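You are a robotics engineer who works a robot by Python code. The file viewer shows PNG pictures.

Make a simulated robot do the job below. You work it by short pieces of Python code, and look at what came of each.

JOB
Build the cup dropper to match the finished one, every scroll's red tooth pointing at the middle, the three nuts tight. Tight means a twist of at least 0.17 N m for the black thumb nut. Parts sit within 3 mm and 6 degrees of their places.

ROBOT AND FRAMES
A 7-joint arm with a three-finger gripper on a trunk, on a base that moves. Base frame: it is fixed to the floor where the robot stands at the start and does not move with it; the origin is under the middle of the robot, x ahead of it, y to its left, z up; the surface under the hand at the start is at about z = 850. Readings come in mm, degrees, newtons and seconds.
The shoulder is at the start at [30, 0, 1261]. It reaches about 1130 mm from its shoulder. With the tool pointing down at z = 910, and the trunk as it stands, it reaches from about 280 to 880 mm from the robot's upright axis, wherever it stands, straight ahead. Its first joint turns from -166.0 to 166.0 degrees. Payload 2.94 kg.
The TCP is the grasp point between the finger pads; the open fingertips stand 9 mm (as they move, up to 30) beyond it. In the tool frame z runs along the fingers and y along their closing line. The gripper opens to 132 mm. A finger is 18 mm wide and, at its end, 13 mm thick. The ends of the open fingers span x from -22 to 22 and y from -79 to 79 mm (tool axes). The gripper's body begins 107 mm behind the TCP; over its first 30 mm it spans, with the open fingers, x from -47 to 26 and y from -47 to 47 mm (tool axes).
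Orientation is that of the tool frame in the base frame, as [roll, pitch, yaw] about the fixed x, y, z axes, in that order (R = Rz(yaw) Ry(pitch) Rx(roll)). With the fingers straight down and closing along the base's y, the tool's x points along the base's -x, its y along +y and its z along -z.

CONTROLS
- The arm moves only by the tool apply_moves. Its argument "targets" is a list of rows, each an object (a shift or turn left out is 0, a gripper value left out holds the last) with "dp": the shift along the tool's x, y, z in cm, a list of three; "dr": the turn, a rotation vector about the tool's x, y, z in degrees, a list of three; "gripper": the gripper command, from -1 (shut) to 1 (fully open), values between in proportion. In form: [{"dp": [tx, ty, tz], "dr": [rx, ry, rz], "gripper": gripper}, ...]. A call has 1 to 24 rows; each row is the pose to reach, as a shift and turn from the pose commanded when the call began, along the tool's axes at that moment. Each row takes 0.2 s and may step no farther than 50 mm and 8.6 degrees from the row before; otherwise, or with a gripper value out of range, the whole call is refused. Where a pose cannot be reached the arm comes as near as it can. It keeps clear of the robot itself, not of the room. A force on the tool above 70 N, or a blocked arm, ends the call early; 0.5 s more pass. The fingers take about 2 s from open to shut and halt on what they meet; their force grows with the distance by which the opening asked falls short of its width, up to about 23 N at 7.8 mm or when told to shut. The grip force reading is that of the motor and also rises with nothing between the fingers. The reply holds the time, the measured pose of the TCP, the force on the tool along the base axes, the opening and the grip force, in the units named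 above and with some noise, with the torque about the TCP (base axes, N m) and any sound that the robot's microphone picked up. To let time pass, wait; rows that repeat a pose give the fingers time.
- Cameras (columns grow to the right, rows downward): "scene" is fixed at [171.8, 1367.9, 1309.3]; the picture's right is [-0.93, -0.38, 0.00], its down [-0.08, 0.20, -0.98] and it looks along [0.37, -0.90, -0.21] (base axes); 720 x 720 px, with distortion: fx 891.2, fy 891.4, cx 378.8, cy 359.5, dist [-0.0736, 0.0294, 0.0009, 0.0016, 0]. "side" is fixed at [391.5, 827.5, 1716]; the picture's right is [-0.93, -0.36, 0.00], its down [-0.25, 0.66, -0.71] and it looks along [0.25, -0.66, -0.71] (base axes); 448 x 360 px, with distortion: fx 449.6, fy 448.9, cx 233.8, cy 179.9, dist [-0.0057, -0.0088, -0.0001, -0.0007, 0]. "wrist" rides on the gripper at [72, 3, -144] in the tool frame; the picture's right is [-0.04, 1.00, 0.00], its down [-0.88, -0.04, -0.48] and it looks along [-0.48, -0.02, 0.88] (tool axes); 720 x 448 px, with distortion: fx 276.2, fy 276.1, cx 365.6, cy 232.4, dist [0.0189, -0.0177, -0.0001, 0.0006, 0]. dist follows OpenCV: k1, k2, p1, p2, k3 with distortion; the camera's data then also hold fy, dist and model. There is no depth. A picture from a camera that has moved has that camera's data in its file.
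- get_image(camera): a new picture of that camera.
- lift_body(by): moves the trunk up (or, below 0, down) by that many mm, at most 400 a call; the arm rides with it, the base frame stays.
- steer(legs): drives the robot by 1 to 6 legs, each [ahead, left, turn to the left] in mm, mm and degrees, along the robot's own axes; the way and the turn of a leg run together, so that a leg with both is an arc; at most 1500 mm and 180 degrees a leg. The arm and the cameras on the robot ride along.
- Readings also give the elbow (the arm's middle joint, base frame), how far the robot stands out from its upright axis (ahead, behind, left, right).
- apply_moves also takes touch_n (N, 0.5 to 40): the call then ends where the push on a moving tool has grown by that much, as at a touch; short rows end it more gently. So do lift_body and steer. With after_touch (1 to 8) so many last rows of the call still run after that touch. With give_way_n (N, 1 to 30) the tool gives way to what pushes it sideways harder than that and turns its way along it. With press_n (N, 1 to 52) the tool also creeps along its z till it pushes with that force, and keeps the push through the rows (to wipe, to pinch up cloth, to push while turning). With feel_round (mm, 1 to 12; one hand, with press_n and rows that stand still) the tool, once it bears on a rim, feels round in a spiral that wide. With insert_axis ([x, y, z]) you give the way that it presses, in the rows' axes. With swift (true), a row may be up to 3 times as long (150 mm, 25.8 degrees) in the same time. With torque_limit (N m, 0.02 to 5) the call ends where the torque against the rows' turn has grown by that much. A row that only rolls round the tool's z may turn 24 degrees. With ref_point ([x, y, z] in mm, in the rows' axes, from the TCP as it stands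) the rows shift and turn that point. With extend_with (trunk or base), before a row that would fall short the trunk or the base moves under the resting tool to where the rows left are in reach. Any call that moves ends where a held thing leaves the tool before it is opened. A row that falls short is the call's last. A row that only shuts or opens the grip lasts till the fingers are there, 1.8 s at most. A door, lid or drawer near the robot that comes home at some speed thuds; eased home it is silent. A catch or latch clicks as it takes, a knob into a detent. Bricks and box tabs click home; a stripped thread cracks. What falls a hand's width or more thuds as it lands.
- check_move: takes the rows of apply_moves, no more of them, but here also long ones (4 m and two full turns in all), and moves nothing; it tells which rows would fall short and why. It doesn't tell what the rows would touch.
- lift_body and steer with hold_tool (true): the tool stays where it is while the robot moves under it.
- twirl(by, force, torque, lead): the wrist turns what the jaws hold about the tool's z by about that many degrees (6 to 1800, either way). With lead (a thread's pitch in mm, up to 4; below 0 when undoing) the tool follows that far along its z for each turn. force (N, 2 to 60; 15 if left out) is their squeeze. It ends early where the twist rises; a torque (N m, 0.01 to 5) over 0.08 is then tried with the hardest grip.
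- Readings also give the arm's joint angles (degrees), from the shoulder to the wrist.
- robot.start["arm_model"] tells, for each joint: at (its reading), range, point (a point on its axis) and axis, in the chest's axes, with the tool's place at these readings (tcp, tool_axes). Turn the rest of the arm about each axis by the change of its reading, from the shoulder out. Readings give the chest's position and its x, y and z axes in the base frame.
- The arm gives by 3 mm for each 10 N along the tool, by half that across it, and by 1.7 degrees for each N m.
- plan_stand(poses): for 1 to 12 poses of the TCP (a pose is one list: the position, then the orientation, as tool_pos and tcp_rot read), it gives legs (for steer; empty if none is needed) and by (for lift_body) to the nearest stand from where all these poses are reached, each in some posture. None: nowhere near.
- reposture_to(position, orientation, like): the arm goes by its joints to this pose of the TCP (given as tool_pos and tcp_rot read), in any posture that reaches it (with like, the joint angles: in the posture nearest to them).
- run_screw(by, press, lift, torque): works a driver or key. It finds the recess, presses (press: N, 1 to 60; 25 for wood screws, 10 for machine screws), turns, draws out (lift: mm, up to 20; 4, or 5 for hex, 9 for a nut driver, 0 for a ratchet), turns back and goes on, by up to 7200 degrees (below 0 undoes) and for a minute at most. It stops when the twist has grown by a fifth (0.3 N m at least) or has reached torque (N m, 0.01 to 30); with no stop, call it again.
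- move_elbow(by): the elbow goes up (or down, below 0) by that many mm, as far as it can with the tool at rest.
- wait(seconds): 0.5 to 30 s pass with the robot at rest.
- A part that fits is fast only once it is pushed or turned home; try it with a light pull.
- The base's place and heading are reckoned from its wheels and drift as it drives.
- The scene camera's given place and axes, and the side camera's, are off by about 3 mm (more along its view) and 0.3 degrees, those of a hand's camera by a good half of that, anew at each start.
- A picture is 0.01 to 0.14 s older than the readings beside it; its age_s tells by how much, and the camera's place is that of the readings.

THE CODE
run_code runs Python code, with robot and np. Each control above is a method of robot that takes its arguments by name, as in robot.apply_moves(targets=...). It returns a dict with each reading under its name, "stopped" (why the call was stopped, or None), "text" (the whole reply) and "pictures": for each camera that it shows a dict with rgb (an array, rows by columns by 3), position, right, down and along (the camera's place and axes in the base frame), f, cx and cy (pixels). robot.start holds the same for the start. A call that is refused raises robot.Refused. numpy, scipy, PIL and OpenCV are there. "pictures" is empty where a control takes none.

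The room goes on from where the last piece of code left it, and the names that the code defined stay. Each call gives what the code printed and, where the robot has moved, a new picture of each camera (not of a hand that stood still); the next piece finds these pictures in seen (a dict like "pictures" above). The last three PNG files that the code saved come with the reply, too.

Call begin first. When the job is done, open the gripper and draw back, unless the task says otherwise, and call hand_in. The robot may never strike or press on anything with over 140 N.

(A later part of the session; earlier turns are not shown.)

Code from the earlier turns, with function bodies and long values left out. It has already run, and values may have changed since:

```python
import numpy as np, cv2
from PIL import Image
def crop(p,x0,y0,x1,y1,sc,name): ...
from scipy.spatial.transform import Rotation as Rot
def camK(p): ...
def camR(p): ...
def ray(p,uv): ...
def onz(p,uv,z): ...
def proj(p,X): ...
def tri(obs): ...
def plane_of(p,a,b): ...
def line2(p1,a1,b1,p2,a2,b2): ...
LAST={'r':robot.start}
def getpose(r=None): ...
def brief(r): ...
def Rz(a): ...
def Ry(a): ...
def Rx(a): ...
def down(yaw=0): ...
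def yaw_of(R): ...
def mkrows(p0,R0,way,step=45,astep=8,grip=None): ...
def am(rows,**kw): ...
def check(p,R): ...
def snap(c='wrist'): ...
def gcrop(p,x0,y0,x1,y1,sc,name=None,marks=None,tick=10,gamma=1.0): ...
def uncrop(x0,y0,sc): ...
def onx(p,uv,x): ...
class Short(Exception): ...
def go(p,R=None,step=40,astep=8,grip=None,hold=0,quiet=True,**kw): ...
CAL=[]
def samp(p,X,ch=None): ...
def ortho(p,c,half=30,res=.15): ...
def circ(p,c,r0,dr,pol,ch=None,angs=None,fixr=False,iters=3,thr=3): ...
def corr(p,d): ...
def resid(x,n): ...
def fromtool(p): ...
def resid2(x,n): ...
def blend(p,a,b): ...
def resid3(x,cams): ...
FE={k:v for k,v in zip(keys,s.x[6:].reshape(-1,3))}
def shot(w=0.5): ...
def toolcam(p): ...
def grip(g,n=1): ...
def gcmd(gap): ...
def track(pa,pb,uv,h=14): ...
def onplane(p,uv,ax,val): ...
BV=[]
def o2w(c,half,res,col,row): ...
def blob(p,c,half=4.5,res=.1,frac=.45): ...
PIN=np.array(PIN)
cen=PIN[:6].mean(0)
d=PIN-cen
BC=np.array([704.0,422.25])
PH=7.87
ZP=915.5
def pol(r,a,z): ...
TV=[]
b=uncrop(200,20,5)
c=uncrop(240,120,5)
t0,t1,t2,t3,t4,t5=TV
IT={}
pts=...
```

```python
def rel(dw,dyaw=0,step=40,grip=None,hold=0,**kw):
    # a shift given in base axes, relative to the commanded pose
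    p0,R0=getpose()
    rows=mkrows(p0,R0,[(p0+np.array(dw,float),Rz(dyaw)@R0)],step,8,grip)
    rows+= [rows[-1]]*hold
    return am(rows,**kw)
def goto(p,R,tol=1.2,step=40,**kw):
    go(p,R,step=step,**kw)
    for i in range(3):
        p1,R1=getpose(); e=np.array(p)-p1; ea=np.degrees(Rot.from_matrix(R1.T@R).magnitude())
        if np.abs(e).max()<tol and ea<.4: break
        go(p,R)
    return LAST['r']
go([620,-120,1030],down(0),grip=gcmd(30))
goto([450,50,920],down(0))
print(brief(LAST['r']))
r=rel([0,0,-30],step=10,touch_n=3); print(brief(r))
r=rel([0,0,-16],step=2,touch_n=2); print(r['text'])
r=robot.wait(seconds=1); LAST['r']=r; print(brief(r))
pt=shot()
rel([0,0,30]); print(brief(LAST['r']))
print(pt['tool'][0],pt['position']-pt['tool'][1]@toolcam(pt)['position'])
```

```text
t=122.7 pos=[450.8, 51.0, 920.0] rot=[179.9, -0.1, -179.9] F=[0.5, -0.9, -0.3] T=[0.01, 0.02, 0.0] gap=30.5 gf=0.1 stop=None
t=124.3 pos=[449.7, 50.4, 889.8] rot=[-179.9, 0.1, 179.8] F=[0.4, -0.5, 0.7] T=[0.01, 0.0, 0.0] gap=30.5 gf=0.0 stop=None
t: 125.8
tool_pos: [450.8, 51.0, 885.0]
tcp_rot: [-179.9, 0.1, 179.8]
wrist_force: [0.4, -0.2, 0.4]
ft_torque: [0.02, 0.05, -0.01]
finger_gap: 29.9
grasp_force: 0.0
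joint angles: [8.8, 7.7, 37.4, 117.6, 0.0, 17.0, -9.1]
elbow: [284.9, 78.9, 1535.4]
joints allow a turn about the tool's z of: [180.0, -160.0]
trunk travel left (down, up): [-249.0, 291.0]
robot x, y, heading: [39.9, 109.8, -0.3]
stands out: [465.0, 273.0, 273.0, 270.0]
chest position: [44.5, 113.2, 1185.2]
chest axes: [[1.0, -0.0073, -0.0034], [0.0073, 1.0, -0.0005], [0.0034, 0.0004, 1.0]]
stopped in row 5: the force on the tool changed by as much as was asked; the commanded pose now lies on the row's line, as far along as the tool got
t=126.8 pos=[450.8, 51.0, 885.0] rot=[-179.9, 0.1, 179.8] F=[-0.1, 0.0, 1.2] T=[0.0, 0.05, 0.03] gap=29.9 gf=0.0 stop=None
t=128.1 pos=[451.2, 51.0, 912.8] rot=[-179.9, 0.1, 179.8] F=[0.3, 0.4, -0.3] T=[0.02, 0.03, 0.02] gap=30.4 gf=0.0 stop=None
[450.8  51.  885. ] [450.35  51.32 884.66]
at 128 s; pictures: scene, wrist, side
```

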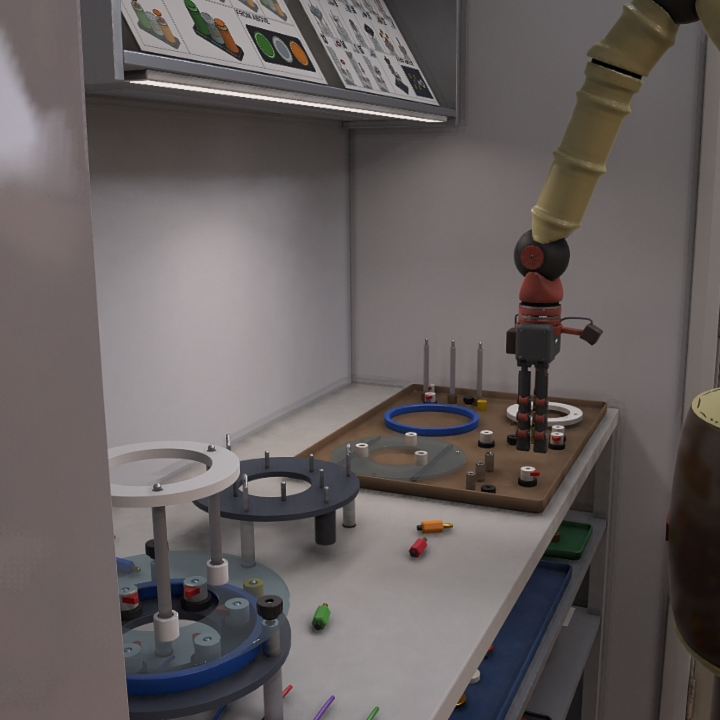

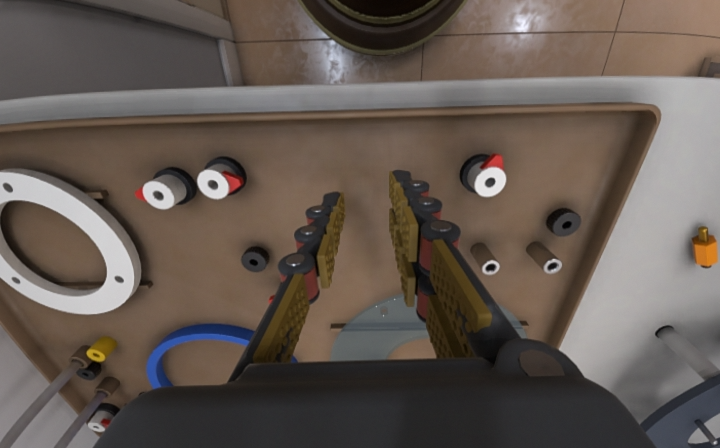

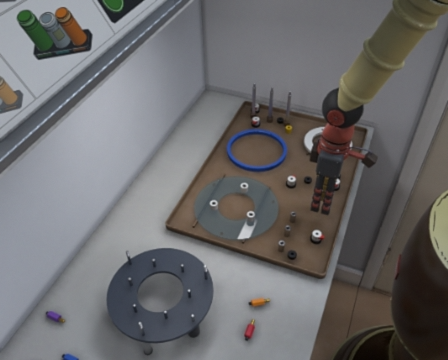

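```python
go([450,50,1040],down(0))
r=robot.lift_body(by=-90); LAST['r']=r; print(brief(r),r['joint angles'],r['chest position'])
goto([450,50,895],down(0))
r=rel([0,0,-20],step=2,touch_n=5); print(r['text'])
r=robot.wait(seconds=1); LAST['r']=r; print(brief(r))
pt=shot()
print(pt['tool'][0],pt['position']-pt['tool'][1]@toolcam(pt)['position'])
rel([0,0,40]); print(brief(LAST['r']))
for k,c in (('A',FE['sc1']),('C',IT['scC'])):
  for z in (871,873,875,877):
    cc=onz(pt,proj(pt,[c[0],c[1],875]),z)
    c1,r1,e1,q1=circ(pt,cc,3.4,2.6,+1,ch=2,iters=4); c2,r2,e2,q2=circ(pt,c1,10.5,1.2,-1,ch=2)
    print(k,z,c2,r2,q2)
```

```text
t=131.2 pos=[445.2, 48.9, 951.6] rot=[-179.9, 0.1, 179.8] F=[0.4, 0.1, -0.4] T=[0.0, 0.0, 0.01] gap=30.4 gf=0.1 stop=None [9.3, -7.1, 26.3, 121.8, -0.1, 38.6, -9.5] [43.0, 114.0, 1095.6]
t: 134.9
tool_pos: [451.1, 50.1, 882.8]
tcp_rot: [-179.9, 0.0, 179.7]
wrist_force: [0.6, -0.5, 1.4]
ft_torque: [0.01, 0.04, 0.0]
finger_gap: 30.1
grasp_force: 0.1
joint angles: [8.9, -1.5, 31.4, 120.7, -0.1, 29.1, -9.0]
elbow: [209.8, 88.6, 1491.8]
joints allow a turn about the tool's z of: [180.0, -160.0]
trunk travel left (down, up): [-160.0, 380.0]
robot x, y, heading: [39.9, 109.8, -0.3]
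stands out: [467.0, 273.0, 273.0, 270.0]
chest position: [44.4, 112.4, 1095.8]
chest axes: [[1.0, -0.0073, -0.003], [0.0073, 1.0, -0.0005], [0.003, 0.0005, 1.0]]
stopped in row 8: the force on the tool changed by as much as was asked; the commanded pose now lies on the row's line, as far along as the tool got
t=135.9 pos=[451.0, 50.1, 882.8] rot=[-179.8, 0.1, 179.7] F=[0.2, -0.8, 2.3] T=[-0.01, 0.02, 0.03] gap=30.1 gf=0.1 stop=None
[451.   50.1 882.8] [450.34  49.83 883.48]
t=137.2 pos=[451.8, 50.9, 922.6] rot=[-179.8, 0.0, 179.7] F=[0.2, -0.6, 0.8] T=[0.0, 0.04, -0.04] gap=30.6 gf=0.1 stop=None
A 871 [443.33 137.13 871.  ] 10.642665327513138 1.0
A 873 [442.49 136.05 873.  ] 10.50564782519683 0.9861111111111112
A 875 [441.64 134.97 875.  ] 10.369933735913412 1.0
A 877 [440.79 133.88 877.  ] 10.23045086821306 1.0
C 871 [436.25 -55.75 871.  ] 10.6987379132031 0.9861111111111112
C 873 [435.49 -54.35 873.  ] 10.56089439954187 1.0
C 875 [434.74 -52.94 875.  ] 10.424308733433818 1.0
C 877 [433.98 -51.54 877.  ] 10.287006451378824 1.0
at 137 s; pictures: scene, wrist, side
```

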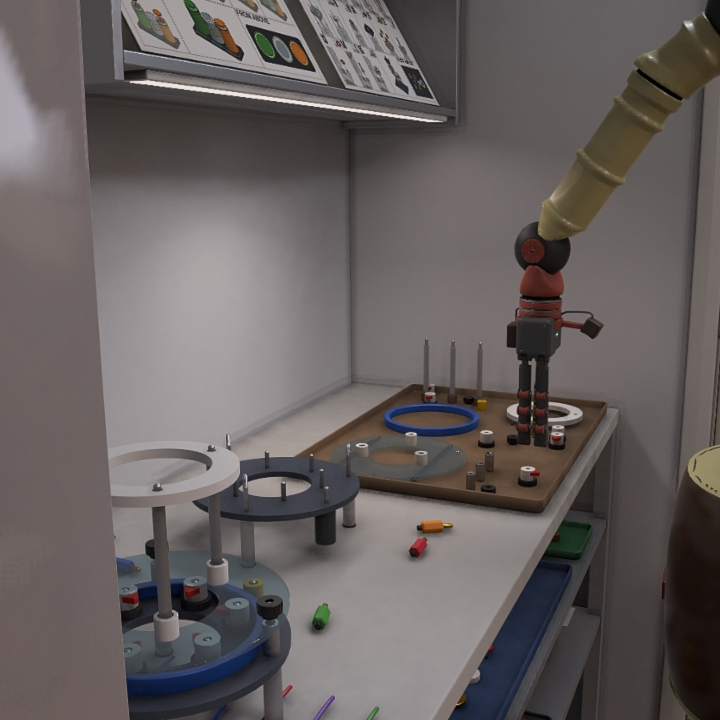

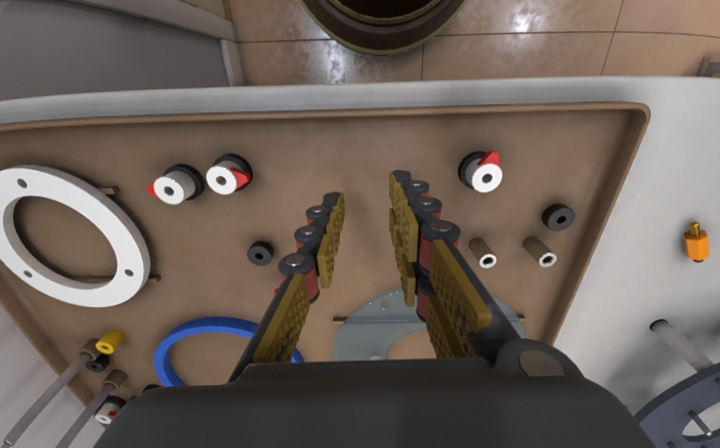

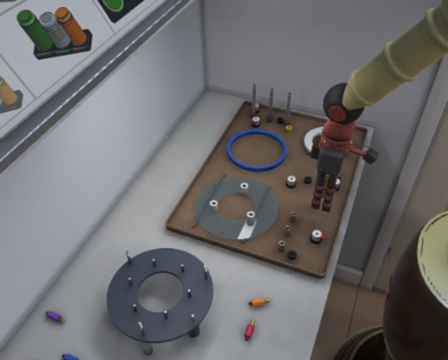

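```python
ZF=853.3
def red(im): return im[...,0]-(im[...,1]+im[...,2])/2
def find_scroll(p,c,z,search=2.6):
    cc=np.array([c[0],c[1],z],float)
    # coarse: dark hole in a bright disc
    o=ortho(p,cc,18,.2).astype(float)[...,2]
    yy,xx=np.mgrid[-45:46,-45:46]*.2; rr=np.hypot(xx,yy)
    k=np.where(rr<3,-1/np.sum(rr<3),0)+np.where((rr>4.2)&(rr<9),1/np.sum((rr>4.2)&(rr<9)),0)
    sc_=cv2.filter2D(o,-1,k)[45:-45,45:-45]; i,j=np.unravel_index(sc_.argmax(),sc_.shape)
    cc=o2w(cc,18,.2,j+45,i+45)
    c1,r1,e1,q1=circ(p,cc,3.4,1.5,+1,ch=2,iters=3); c2,r2,e2,q2=circ(p,c1,10.5,1.0,-1,ch=2)
    return c1,c2,r2,q2
def tooth(p,c,dz=-3.0,dbg=False):
    # direction of the red tooth, from its lit top face, on the plane dz under the scroll's top
    cc=np.array([c[0],c[1],c[2]+dz]); a=np.radians(np.arange(0,360,.5)); out=[]
    for r in (13.5,14.5,15.5,16.2):
        X=np.stack([cc[0]+r*np.cos(a),cc[1]+r*np.sin(a),np.full(len(a),cc[2])],-1)
        R_=samp(p,X,0); v=samp(p,X,red); m=(v>max(45,.55*v.max()))
        if m.sum()<3: out.append(np.nan); continue
        out.append(np.degrees(np.arctan2(np.sin(a[m]).sum(),np.cos(a[m]).sum()))%360)
    return np.array(out)
def tooltip(p): return p['position']-p['tool'][1]@toolcam(p)['position']
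goto([442.5,135.8,918],down(0),grip=gcmd(32))
p=shot(); c1,c2,r2,q2=find_scroll(p,[442.5,135.8],874); print(c1,c2,r2,q2,tooltip(p))
for dz in (-2,-3,-5): print(dz,tooth(p,c2,dz),tooth(pt,find_scroll(pt,[442.5,135.8],874)[1],dz))
Image.fromarray(np.hstack([ortho(p,c2,25,.1),ortho(pt,c2,25,.1)])).save('a.png'); pA=p
```

```text
[441.17 135.82 874.  ] [441.19 135.73 874.  ] 10.443990450005543 1.0 [441.62 134.59 918.27]
-2 [169.   168.75 169.   169.25] [173.75 171.75 171.75 171.5 ]
-3 [168.5  168.5  168.75 169.25] [169.75 169.   169.   168.75]
-5 [167.75 168.   168.75 168.75] [161.5  162.75 163.5  164.25]
at 139 s; pictures: scene, wrist, side, a.png
```

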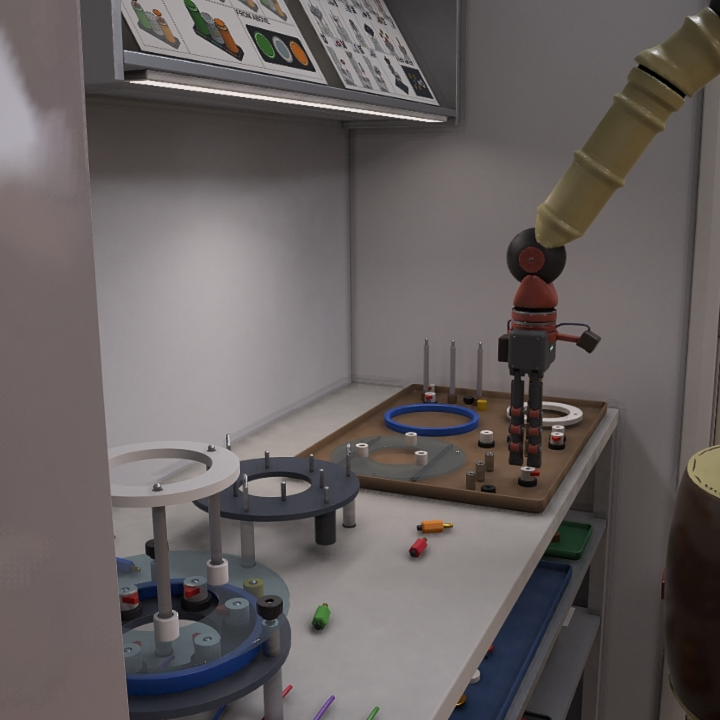

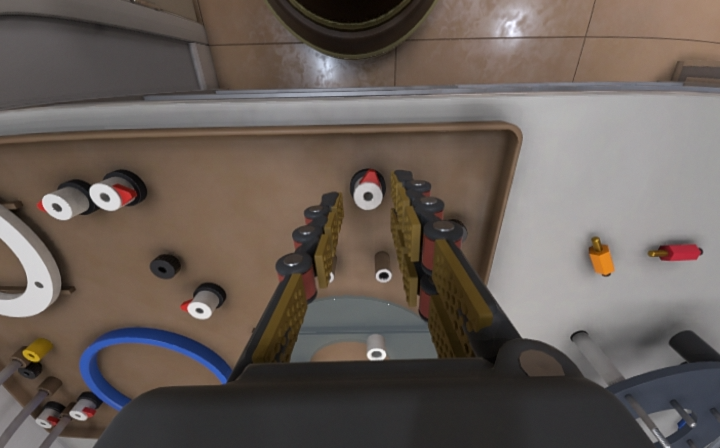

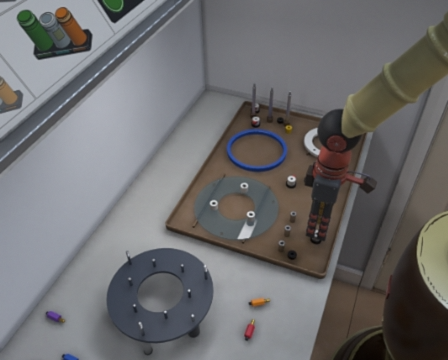

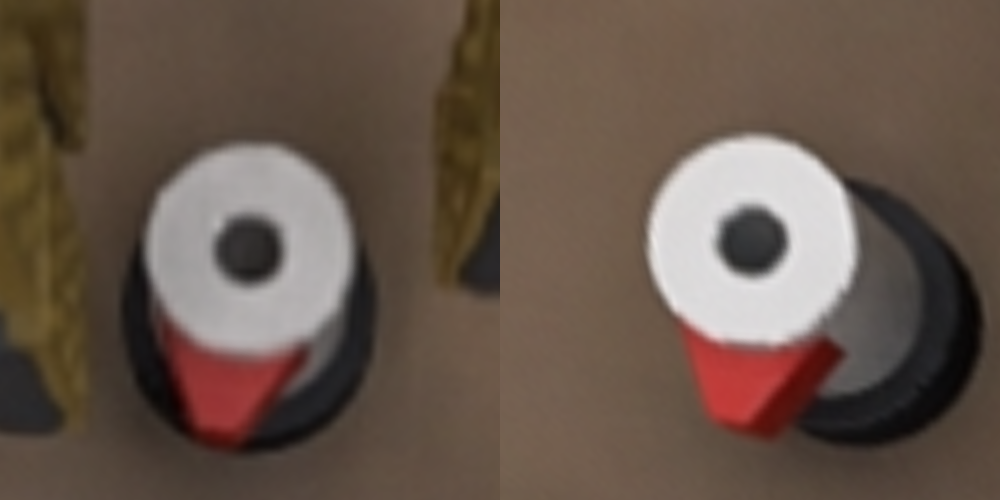

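```python
def move_seen(p,target,yaw=None,**kw):
    # move the TCP to target, as judged in picture p (taken at the present pose)
    p0,R0=getpose(); Rt=R0 if yaw is None else down(yaw)
    d=np.array(target,float)-tooltip(p)
    rows=mkrows(p0,R0,[(p0+d,Rt)],kw.pop('step',20),8,kw.pop('grip',None))
    return am(rows,**kw)
def inhand(p,zt):
    tc=toolcam(p)
    return tc
move_seen(pA,[c2[0],c2[1],908],yaw=-11.3); print(brief(LAST['r']))
p=shot(); c1,c2,r2,q2=find_scroll(p,c2,874); print(c2,r2,tooltip(p))
r=move_seen(p,[c2[0],c2[1],893.5],step=5,touch_n=6); print(brief(r))
p1=shot(); print(find_scroll(p1,c2,874),tooltip(p1))
r=grip(-1,3); print(brief(r))
p2=shot(); print(find_scroll(p2,c2,874),tooltip(p2),brief(LAST['r']))
r=rel([0,0,40],step=15); p3=shot(); print(brief(LAST['r']))
Image.fromarray(np.hstack([gcrop(q,325,160,410,270,5) for q in (p1,p2,p3)])).save('a.png')
```

```text
t=140.2 pos=[440.3, 134.8, 908.1] rot=[-180.0, -0.4, 168.4] F=[-0.7, 0.5, -0.3] T=[0.02, 0.01, -0.01] gap=32.1 gf=0.1 stop=None
[442.41 136.15 874.  ] 10.409569463835973 [441.99 136.81 907.49]
t=141.7 pos=[440.3, 136.1, 894.6] rot=[-180.0, -0.4, 168.5] F=[0.2, -0.7, 0.4] T=[-0.04, 0.02, 0.01] gap=32.1 gf=0.1 stop=None
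(array([441.45, 135.43, 874.  ]), array([441.39, 135.43, 874.  ]), np.float64(10.377582924704415), 1.0) [440.33 135.58 893.56]
t=143.7 pos=[440.5, 135.7, 894.2] rot=[179.8, 0.1, 168.6] F=[0.5, -0.2, 0.7] T=[0.0, -0.01, 0.01] gap=19.9 gf=22.8 stop=None
(array([441.38, 136.92, 874.  ]), array([441.31, 136.83, 874.  ]), np.float64(10.382242568230813), 0.9444444444444444) [440.43 135.98 894.24] t=144.2 pos=[440.5, 135.7, 894.2] rot=[179.8, 0.1, 168.5] F=[-0.7, 0.1, 0.9] T=[-0.01, -0.02, 0.04] gap=19.9 gf=23.1 stop=None
t=145.9 pos=[442.1, 135.7, 933.8] rot=[179.8, 0.1, 168.5] F=[0.2, 0.3, -0.7] T=[0.0, 0.01, -0.03] gap=19.9 gf=23.2 stop=None
at 146 s; pictures: scene, wrist, side, a.png
```

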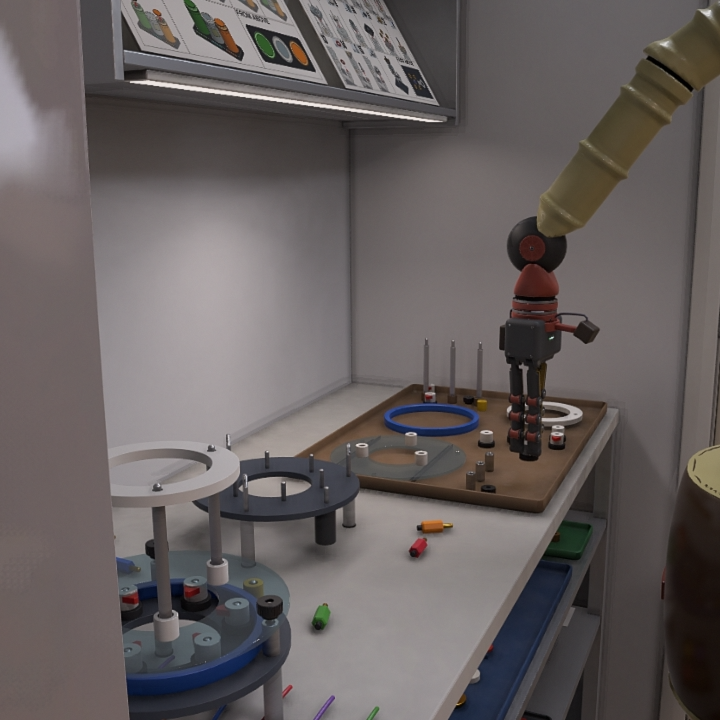

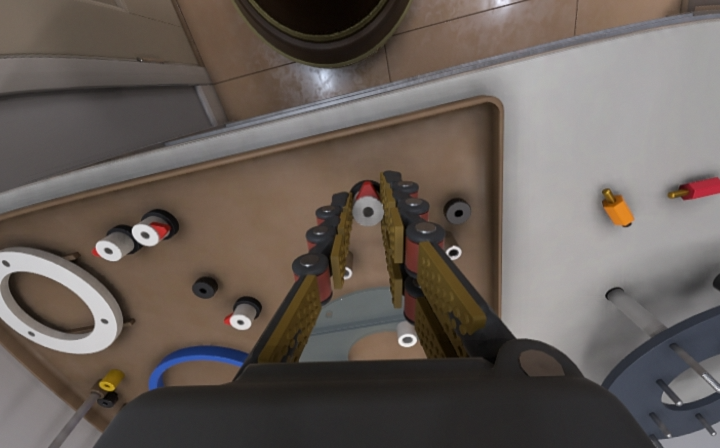

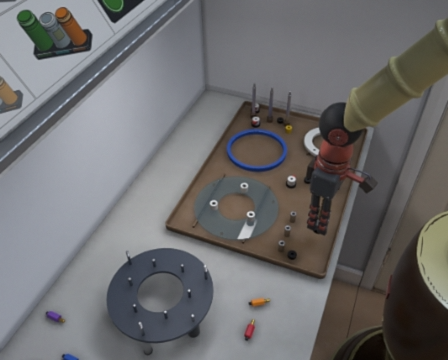

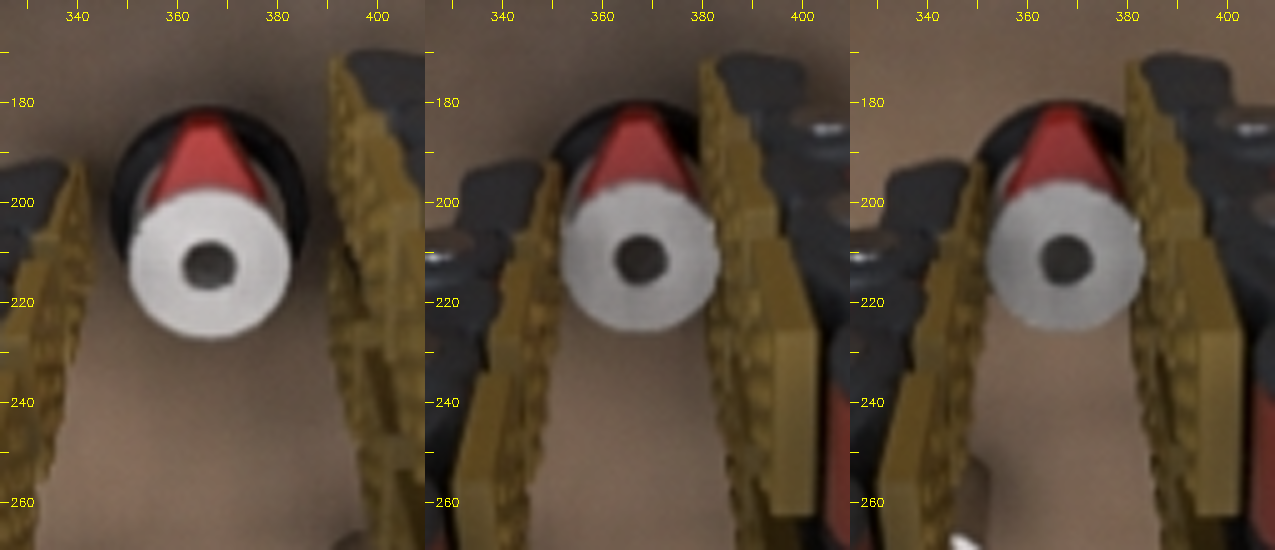

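```python
def fix_plate(p,rad=106.,z=None,cen=None,polr=+1,thr=8,ch=None):
    # correct the picture's camera place by the plate's rim
    z=ZP if z is None else z; cen=BC if cen is None else cen
    q=dict(p)
    for it in range(2):
        a=np.arange(0,360,2.); X=np.c_[cen[0]+rad*np.cos(np.radians(a)),cen[1]+rad*np.sin(np.radians(a)),np.full(len(a),z)]
        uv=proj(q,X); ok=(uv[:,0]>6)&(uv[:,0]<714)&(uv[:,1]>6)&(uv[:,1]<350)
        c,r_,e,qq=circ(q,[cen[0],cen[1],z],rad,3.5 if it==0 else 1.2,polr,angs=a[ok],thr=thr,ch=ch)
        o=np.array(q['position']); k=rad/r_
        q['position']=np.array([cen[0],cen[1],z])+(o-c)*k
    q['fit']=(q['position']-p['position'],round(e,2),round(qq,2))
    return q
def held(p,zt,ri=3.4,ro=10.5,c=(0,0),tz=True):
    tc=toolcam(p)
    c1,r1,e1,q1=circ(tc,[c[0],c[1],zt],ri,2.0,+1,ch=2,iters=4); c2,r2,e2,q2=circ(tc,c1,ro,.8,-1,ch=2)
    return c1,r1,c2,r2,q2
print(held(p3,20.2),tooth(toolcam(p3),held(p3,20.2)[0],+3))
go([520,200,1015],down(0))
P=pol(62,PH,0)
go([700,400,1015],down(PH))
goto([P[0],P[1],1000],down(PH))
goto([P[0],P[1],988],down(PH))
p=shot(); q=fix_plate(p); print(q['fit'],tooltip(q),P,brief(LAST['r']))
print(held(p,20.2))
for i in range(6):
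    X=pol(62,PH+60*i,937.3); b=blob(q,X); print(i,None if b is None else (b[0]-X,b[1]))
gcrop(q,240,20,500,290,4,'a.png',marks=[proj(q,pol(62,PH+60*i,937.3)) for i in range(6)]+[proj(q,np.array([pol(106,a,ZP) for a in range(0,360,3)]))])
```

```text
(array([-0.72,  0.93, 20.2 ]), np.float64(3.4763157843974195), array([-0.62,  0.87, 20.2 ]), np.float64(10.342534572148113), 0.9722222222222222) [359.   359.5  359.75   0.25]
(array([-0.4 , -0.98, -0.58]), 0.1, 0.82) [764.38 430.78 987.8 ] [765.42 430.74   0.  ] t=153.6 pos=[765.5, 432.3, 988.1] rot=[179.8, 0.0, -172.0] F=[-0.1, -0.4, 0.4] T=[0.0, -0.03, 0.02] gap=19.9 gf=23.1 stop=None
(array([-0.57,  0.87, 20.2 ]), np.float64(3.434338092579809), array([-0.34,  0.89, 20.2 ]), np.float64(10.342162536914758), 0.7638888888888888)
0 (array([1.51, 0.3 , 0.  ]), np.float64(11.9))
1 (array([-0.01, -0.28,  0.  ]), np.float64(17.180000000000003))
2 (array([ 0.13, -0.38,  0.  ]), np.float64(15.8))
3 None
4 (array([ 0.26, -0.32,  0.  ]), np.float64(12.65))
5 (array([ 0.02, -0.27,  0.  ]), np.float64(14.16))
at 154 s; pictures: scene, wrist, side, a.png
```

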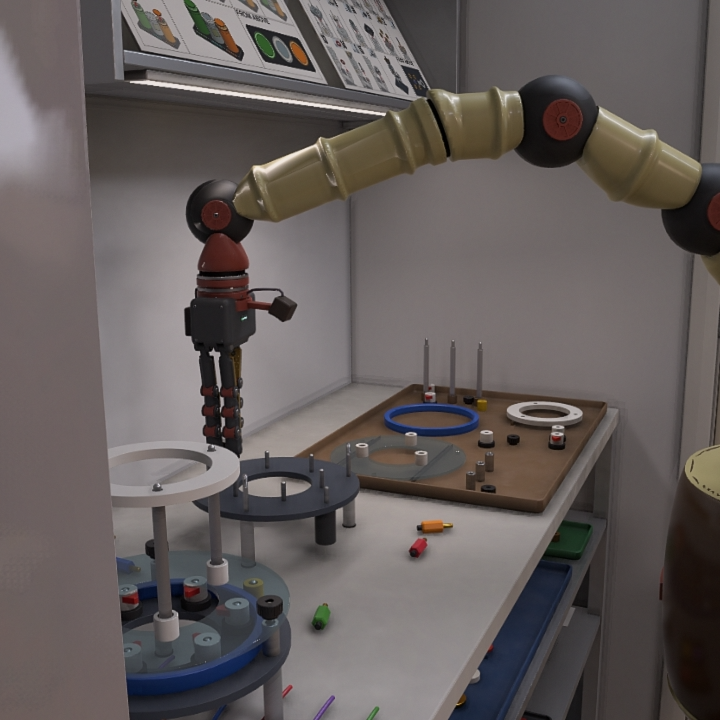

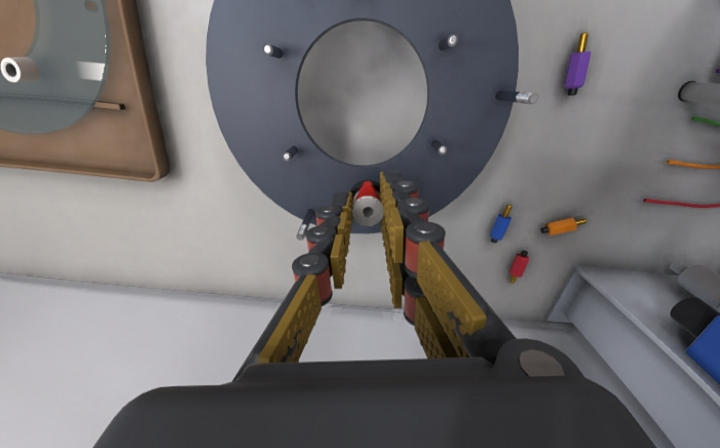

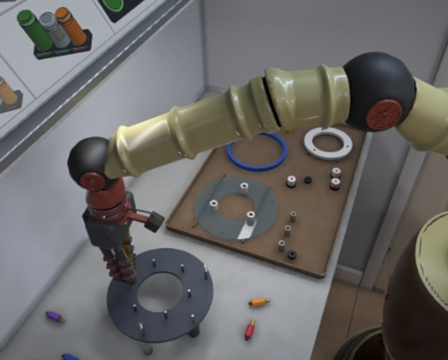

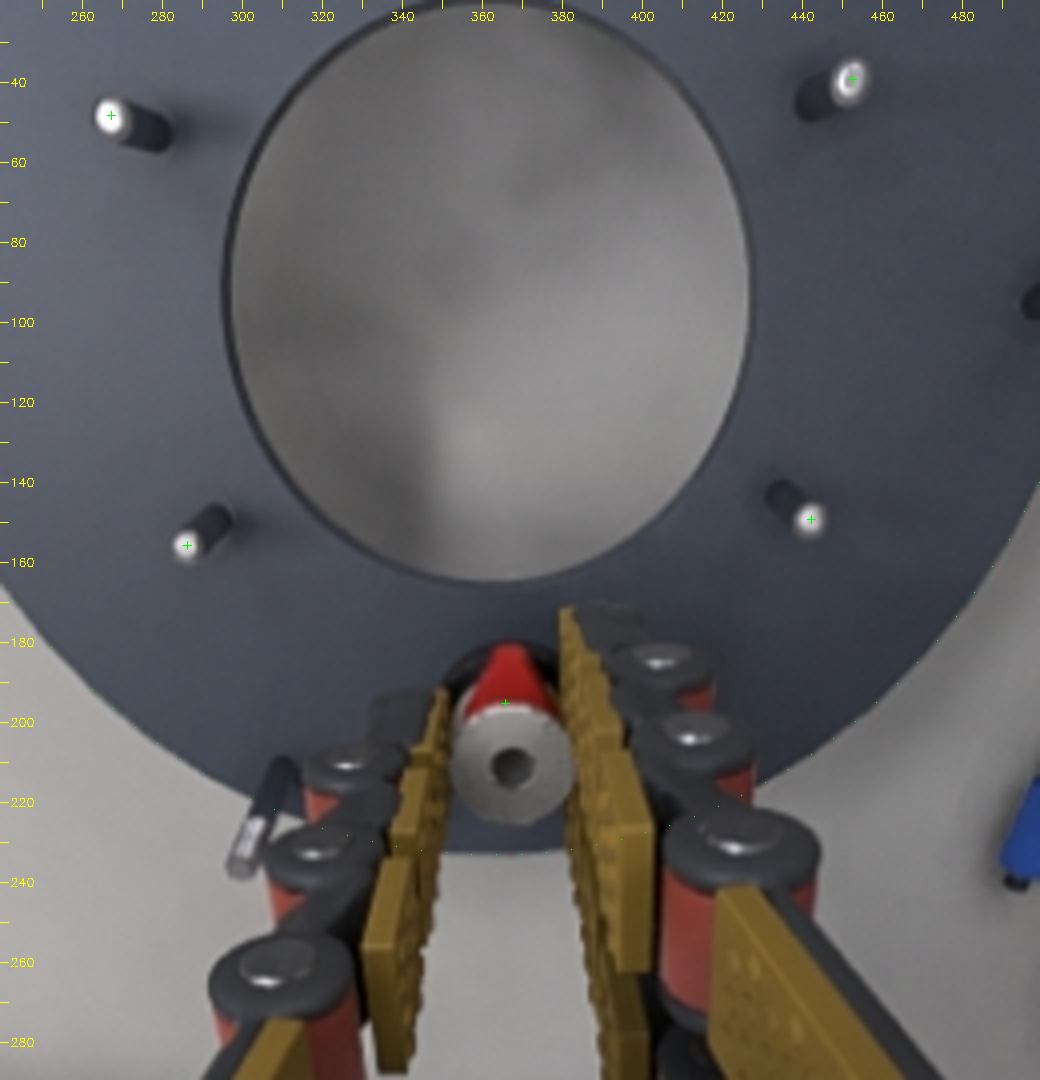

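```python
DP=np.array([.05,-.28,0])
def offset(q,hand,target):
    X=tooltip(q)+q['tool'][1]@np.array(hand,float)
    return np.array(target,float)-X
H=[-.4,.88,41]
T=pol(62,PH,939)+DP
d=offset(q,H,T); print(d)
rel([d[0],d[1],d[2]+3]); p=shot(); q=fix_plate(p); d=offset(q,H,T); print(d,q['fit'],brief(LAST['r']))
def descend(d,dz,step=2.,touch=4,pre=1):
    p0,R0=getpose()
    a=p0+np.array([d[0],d[1],0]); rows=mkrows(p0,R0,[(a,R0)],step)*1
    rows=rows+[rows[-1]]*pre+mkrows(p0,R0,[(a,R0),(a+[0,0,-dz],R0)],step)[len(rows):]
    return am(rows[:24],touch_n=touch)
r=descend(d,-d[2]+10,step=1.0,touch=4); print(brief(r))
p=shot(); q=fix_plate(p); print(offset(q,H,T),q['fit'],brief(LAST['r']))
gcrop(q,300,140,440,260,7,'a.png')
```

```text
[ 0.83 -1.39 -7.8 ]
[-0.47  0.76 -3.71] (array([-0.07,  0.44,  0.03]), 0.1, 0.81) t=154.7 pos=[765.7, 428.1, 983.3] rot=[179.8, 0.0, -172.0] F=[0.0, 0.3, 0.3] T=[-0.03, 0.02, -0.05] gap=19.9 gf=22.8 stop=None
t=158.2 pos=[766.0, 429.2, 971.0] rot=[179.7, -0.1, -172.0] F=[-1.4, 0.0, 0.0] T=[0.04, 0.02, -0.04] gap=19.9 gf=22.7 stop=None
[-0.31 -0.03  8.92] (array([-0.37, -0.03, -0.07]), 0.1, 0.8) t=158.7 pos=[766.0, 429.2, 970.9] rot=[179.7, 0.0, -172.0] F=[-1.4, 0.3, -0.1] T=[0.06, 0.03, -0.01] gap=19.9 gf=22.5 stop=None
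at 159 s; pictures: scene, wrist, side, a.png
```

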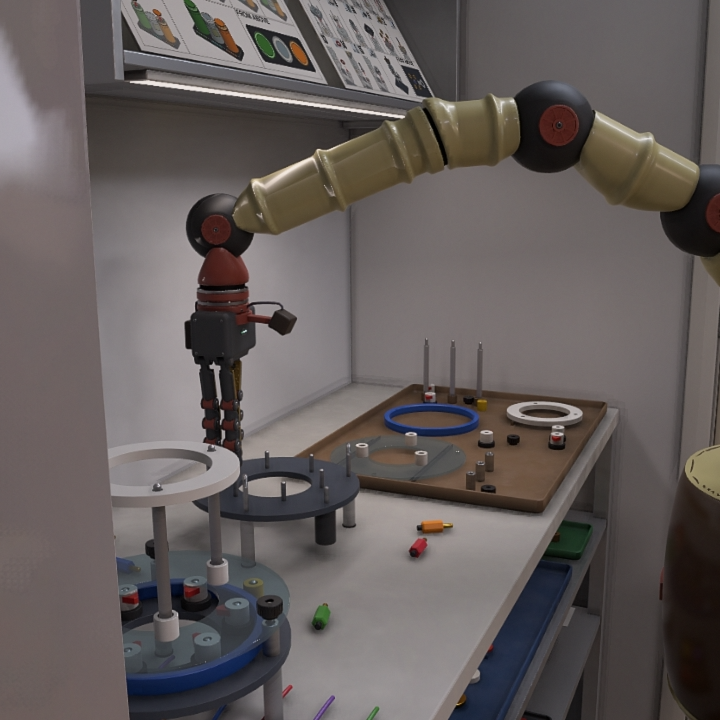

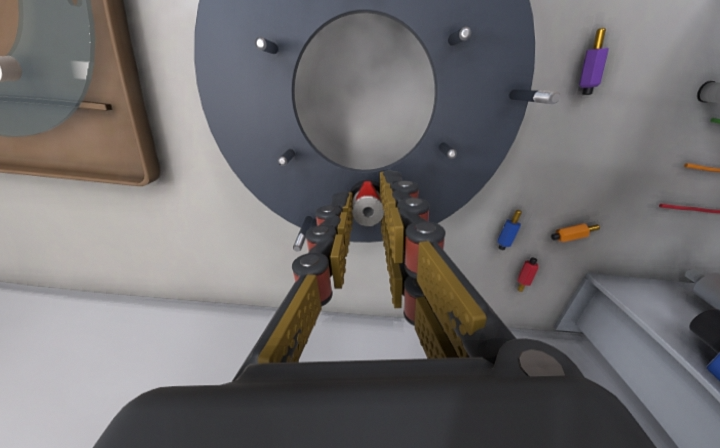

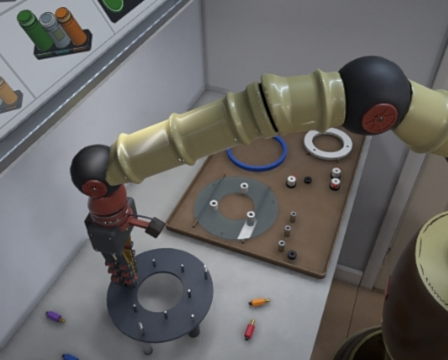

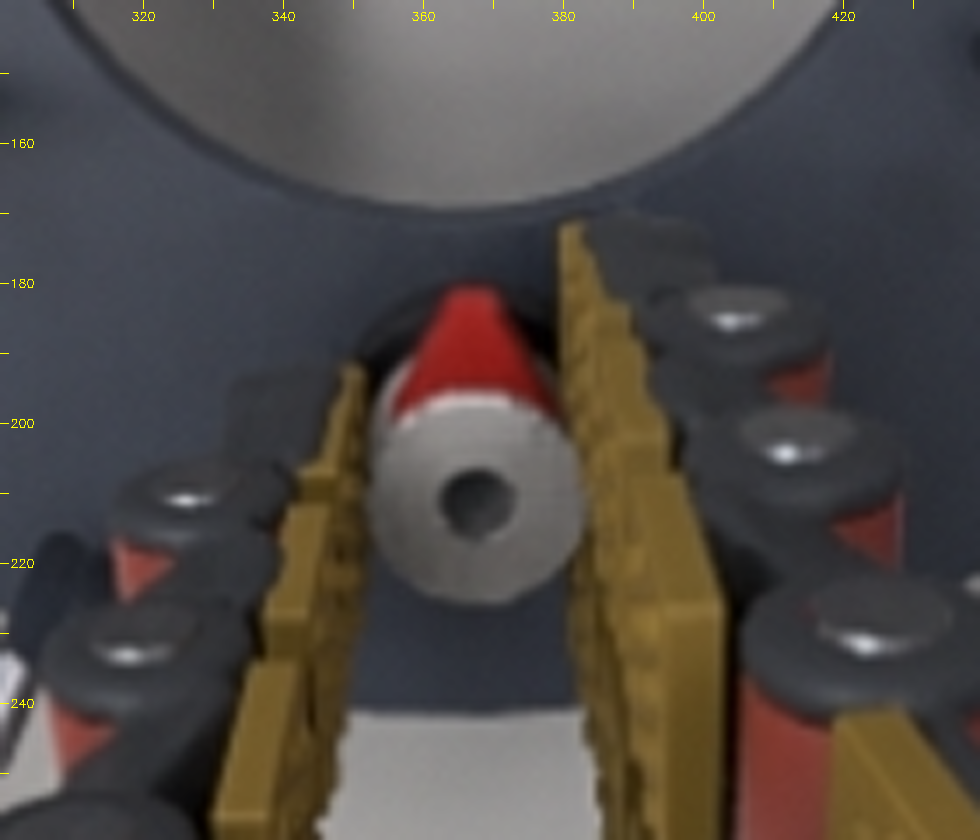

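```python
r=descend([-.2,0],19,step=1.0,touch=5,pre=0); print(brief(r))
p=shot(); q=fix_plate(p); print(offset(q,H,T),q['fit'],brief(LAST['r']))
q0=q
```

```text
t=162.7 pos=[764.8, 429.8, 957.3] rot=[179.8, -0.1, -172.0] F=[0.4, 0.4, 0.0] T=[0.04, 0.0, 0.02] gap=19.9 gf=23.0 stop=stopped in row 17: the force on the tool changed by as much as was asked; the commanded pose now lies on the row's line, as far along as the tool got
[ 0.58  0.31 21.4 ] (array([ 0.22, -0.48,  0.85]), 0.1, 0.79) t=163.2 pos=[764.8, 429.8, 957.3] rot=[179.8, -0.1, -172.0] F=[-0.3, 2.1, 0.3] T=[0.04, -0.03, 0.01] gap=19.9 gf=22.8 stop=None
at 163 s; pictures: scene, wrist, side
```

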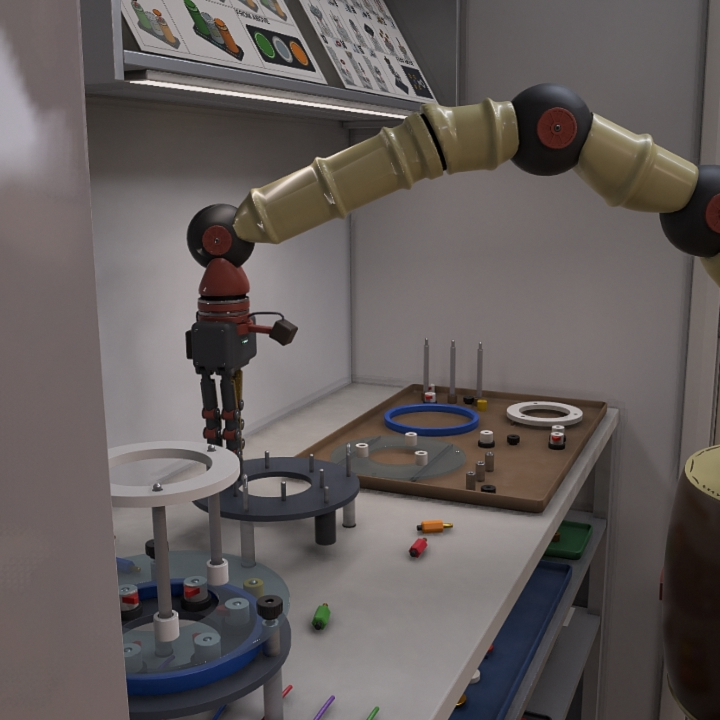

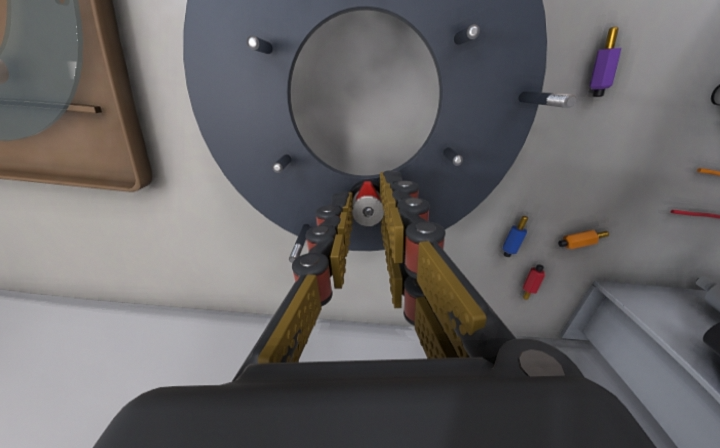

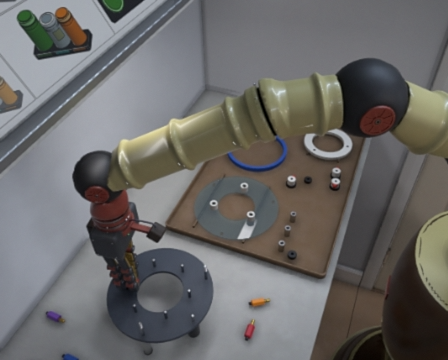

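```python
r=grip(gcmd(31),3); print(brief(r))
rel([0,0,28],step=10)
p=shot(); q=fix_plate(p); print(q['fit'])
def scroll_at(q,i,z=937.3):
    c=pol(62,PH+60*i,z)+DP
    c2,r2,e2,q2=circ(q,c,10.5,1.5,-1,ch=2)
    t=tooth(q,c2); want=(PH+60*i+180)%360
    return c2-c,round(r2,2),round(q2,2),(t-want+180)%360-180
print(scroll_at(q,0))
Image.fromarray(ortho(q,pol(62,PH,937.3),30,.1)).save('a.png')
```

```text
t=164.6 pos=[764.7, 429.8, 957.2] rot=[179.8, -0.1, -172.0] F=[-0.6, 0.8, 0.4] T=[0.0, 0.03, 0.0] gap=30.4 gf=0.1 stop=None
(array([-0.12, -0.45, -0.03]), 0.1, 0.81)
(array([-0.21, -0.33,  0.  ]), np.float64(10.71), 0.92, array([0.13, 0.13, 0.13, 0.13]))
at 166 s; pictures: scene, wrist, side, a.png
```

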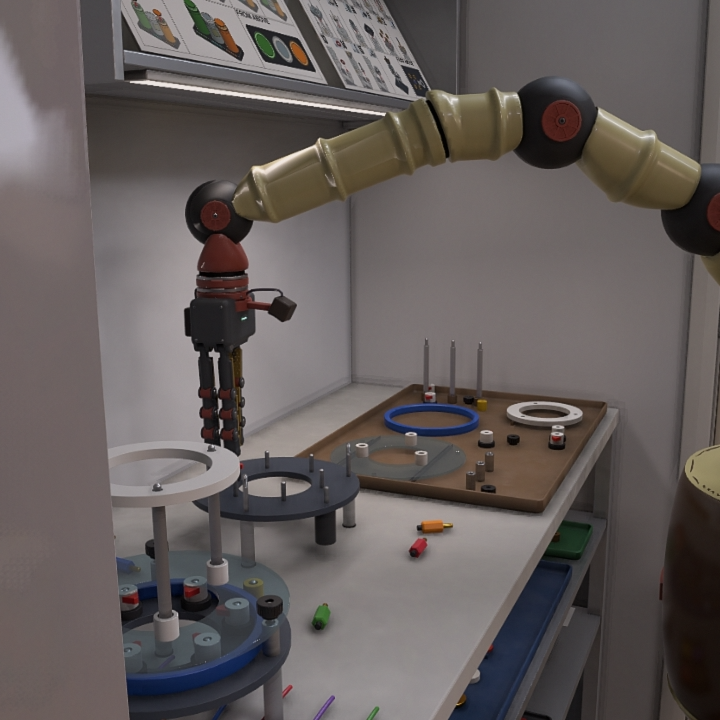

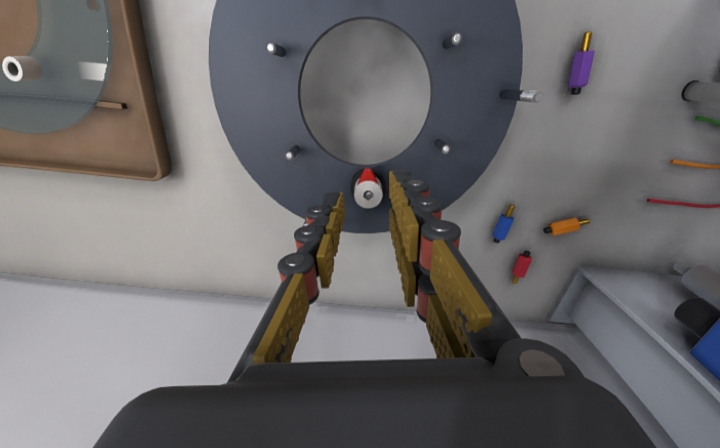

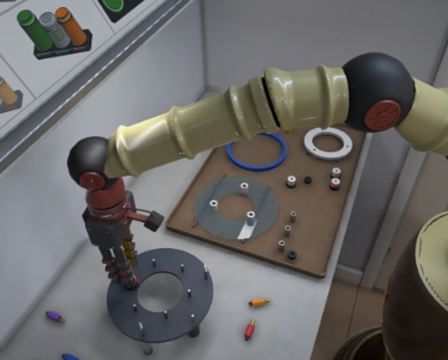

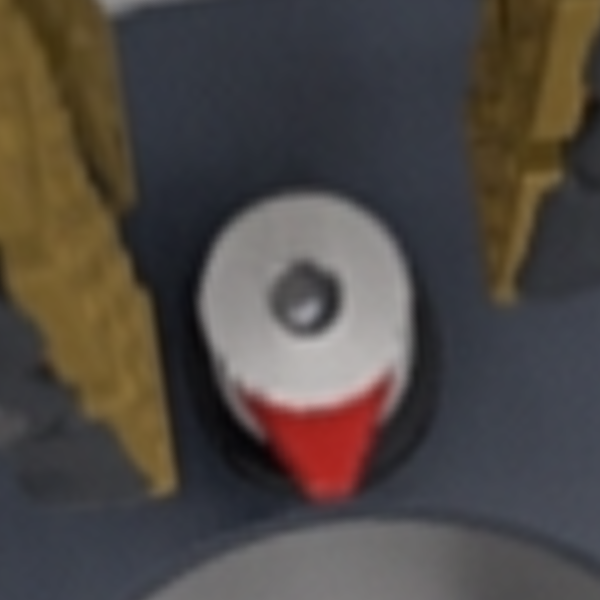

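```python
def cur_yaw():
    j=LAST['r']['joint angles']; est=-j[0]-j[6]-j[4]
    y=yaw_of(getpose()[1]); return y+360*round((est-y)/360)
def travel(p,yaw,grip=None,step=40):
    p=np.array(p,float); p0=getpose()[0]; y0=cur_yaw()
    n=max(1,int(np.ceil(abs(yaw-y0)/100)))
    for i in range(1,n+1): go(p0+(p-p0)*i/n,down(y0+(yaw-y0)*i/n),grip=grip,step=step)
def up(z,step=30):
    p0=getpose()[0]; go([p0[0],p0[1],z],down(cur_yaw()),step=step)
def near(a,ref): return a+360*round((ref-a)/360)
def pick_scroll(c,yaw,sign=1,off=0,zg=893.5,gap=30,zt=874,fixyaw=False):
    goto([c[0],c[1],916],down(yaw))
    p=shot(); c1,c2,r2,q2=find_scroll(p,c,zt); t=np.nanmedian(tooth(p,c2))
    y=yaw if fixyaw else near((t-180 if sign>0 else t)+off,yaw)
    print('seen',c2,round(r2,2),q2,'tooth',t,'yaw',y)
    assert q2>.7 and abs(y-yaw)<25
    move_seen(p,[c2[0],c2[1],908],yaw=y)
    p=shot(); c1,c2,r2,q2=find_scroll(p,c2,zt); assert q2>.7
    r=move_seen(p,[c2[0],c2[1],zg],step=5,touch_n=6); print(brief(r)); assert not r['stopped']
    r=grip(-1,3); p2=shot(); zt_=tooltip(p2)[2]; print(brief(LAST['r']))
    rel([0,0,25],step=10); p3=shot()
    return inhand_scroll(p3,zt_-zt),p3
def inhand_scroll(p3,ztop):
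    h=held(p3,ztop); t=tooth(toolcam(p3),h[0],+3); t=near(np.nanmedian(near(t[0],0)+((t-t[0]+180)%360-180)),0)
    print('in hand',h,'tooth in tool',t,'gap',p3['gap'])
    return dict(H=[h[0][0]*.6,h[0][1],ztop+21.3],t=t,ztop=ztop)
def put(T,H,depth,fixer=fix_plate,hover=3,touch=4,tol=.5,n=4):
    # T: top of the pin; H: the held part's bore, lower end, in the tool frame
    for it in range(n):
        p=shot(); q=fixer(p); d=offset(q,H,T); print('  off',d,q['fit'])
        assert np.abs(d[:2]).max()<6 and np.abs(q['fit'][0]).max()<5
        if abs(d[2]+hover)<2 and (np.hypot(d[0],d[1])<tol+.3*it): break
        rel([d[0],d[1],d[2]+hover],step=10)
    r=descend(d,-d[2]+min(depth,9),step=1.0,touch=touch)
    p=shot(); q=fixer(p); d=offset(q,H,T); print('  in',d,brief(LAST['r']),r['stopped'])
    if r['stopped'] and d[2]<4: return False,d,q
    if depth>9:
        F=np.array(LAST['r']['wrist_force']); c=np.clip(F[:2]*.15,-.5,.5)
        r=descend(c,depth-d[2]+3,step=max(1.0,(depth-d[2]+3)/21),touch=5,pre=0)
        p=shot(); q=fixer(p); d=offset(q,H,T); print('  down',d,brief(LAST['r']),r['stopped'])
    return True,d,q
def place_scroll(i,h,yawref):
    th=PH+60*i
    # tooth direction in the base frame = yaw+180-t
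    yaw=near(th+h['t'],yawref); print('yaw',yaw)
    T=pol(62,th,939)+DP
    up(1015); travel([T[0],T[1],1015],yaw)
    goto([T[0],T[1],939+h['H'][2]+8],down(yaw))
    ok,d,q=put(T,h['H'],23)
    if ok and d[2]>19.5:
        grip(gcmd(31),3); rel([0,0,28],step=10)
        p=shot(); q=fix_plate(p); print('result',scroll_at(q,i))
    else: print('NOT SEATED')
    return q
up(1015); travel([546,-20,1015],-90,grip=gcmd(30))
hB,p3=pick_scroll([546.4,-20],-90,sign=-1)
gcrop(p3,325,160,410,270,6,'a.png')
```

```text
seen [546.17 -21.83 874.  ] 10.47 0.9583333333333334 tooth 261.375 yaw -98.625
t=175.7 pos=[546.5, -22.6, 893.2] rot=[180.0, -0.1, 81.4] F=[0.0, 0.3, -0.6] T=[-0.05, -0.03, -0.01] gap=30.4 gf=0.1 stop=None
t=177.5 pos=[546.5, -22.9, 893.6] rot=[-179.9, -0.1, 81.4] F=[-1.0, -0.8, 1.0] T=[-0.02, 0.0, -0.01] gap=19.3 gf=23.0 stop=None
in hand (array([ 0.24,  0.9 , 19.67]), np.float64(3.4742718188633708), array([ 0.28,  0.86, 19.67]), np.float64(10.372811166933595), 0.8888888888888888) tooth in tool -179.875 gap 19.3
at 179 s; pictures: scene, wrist, side, a.png
```

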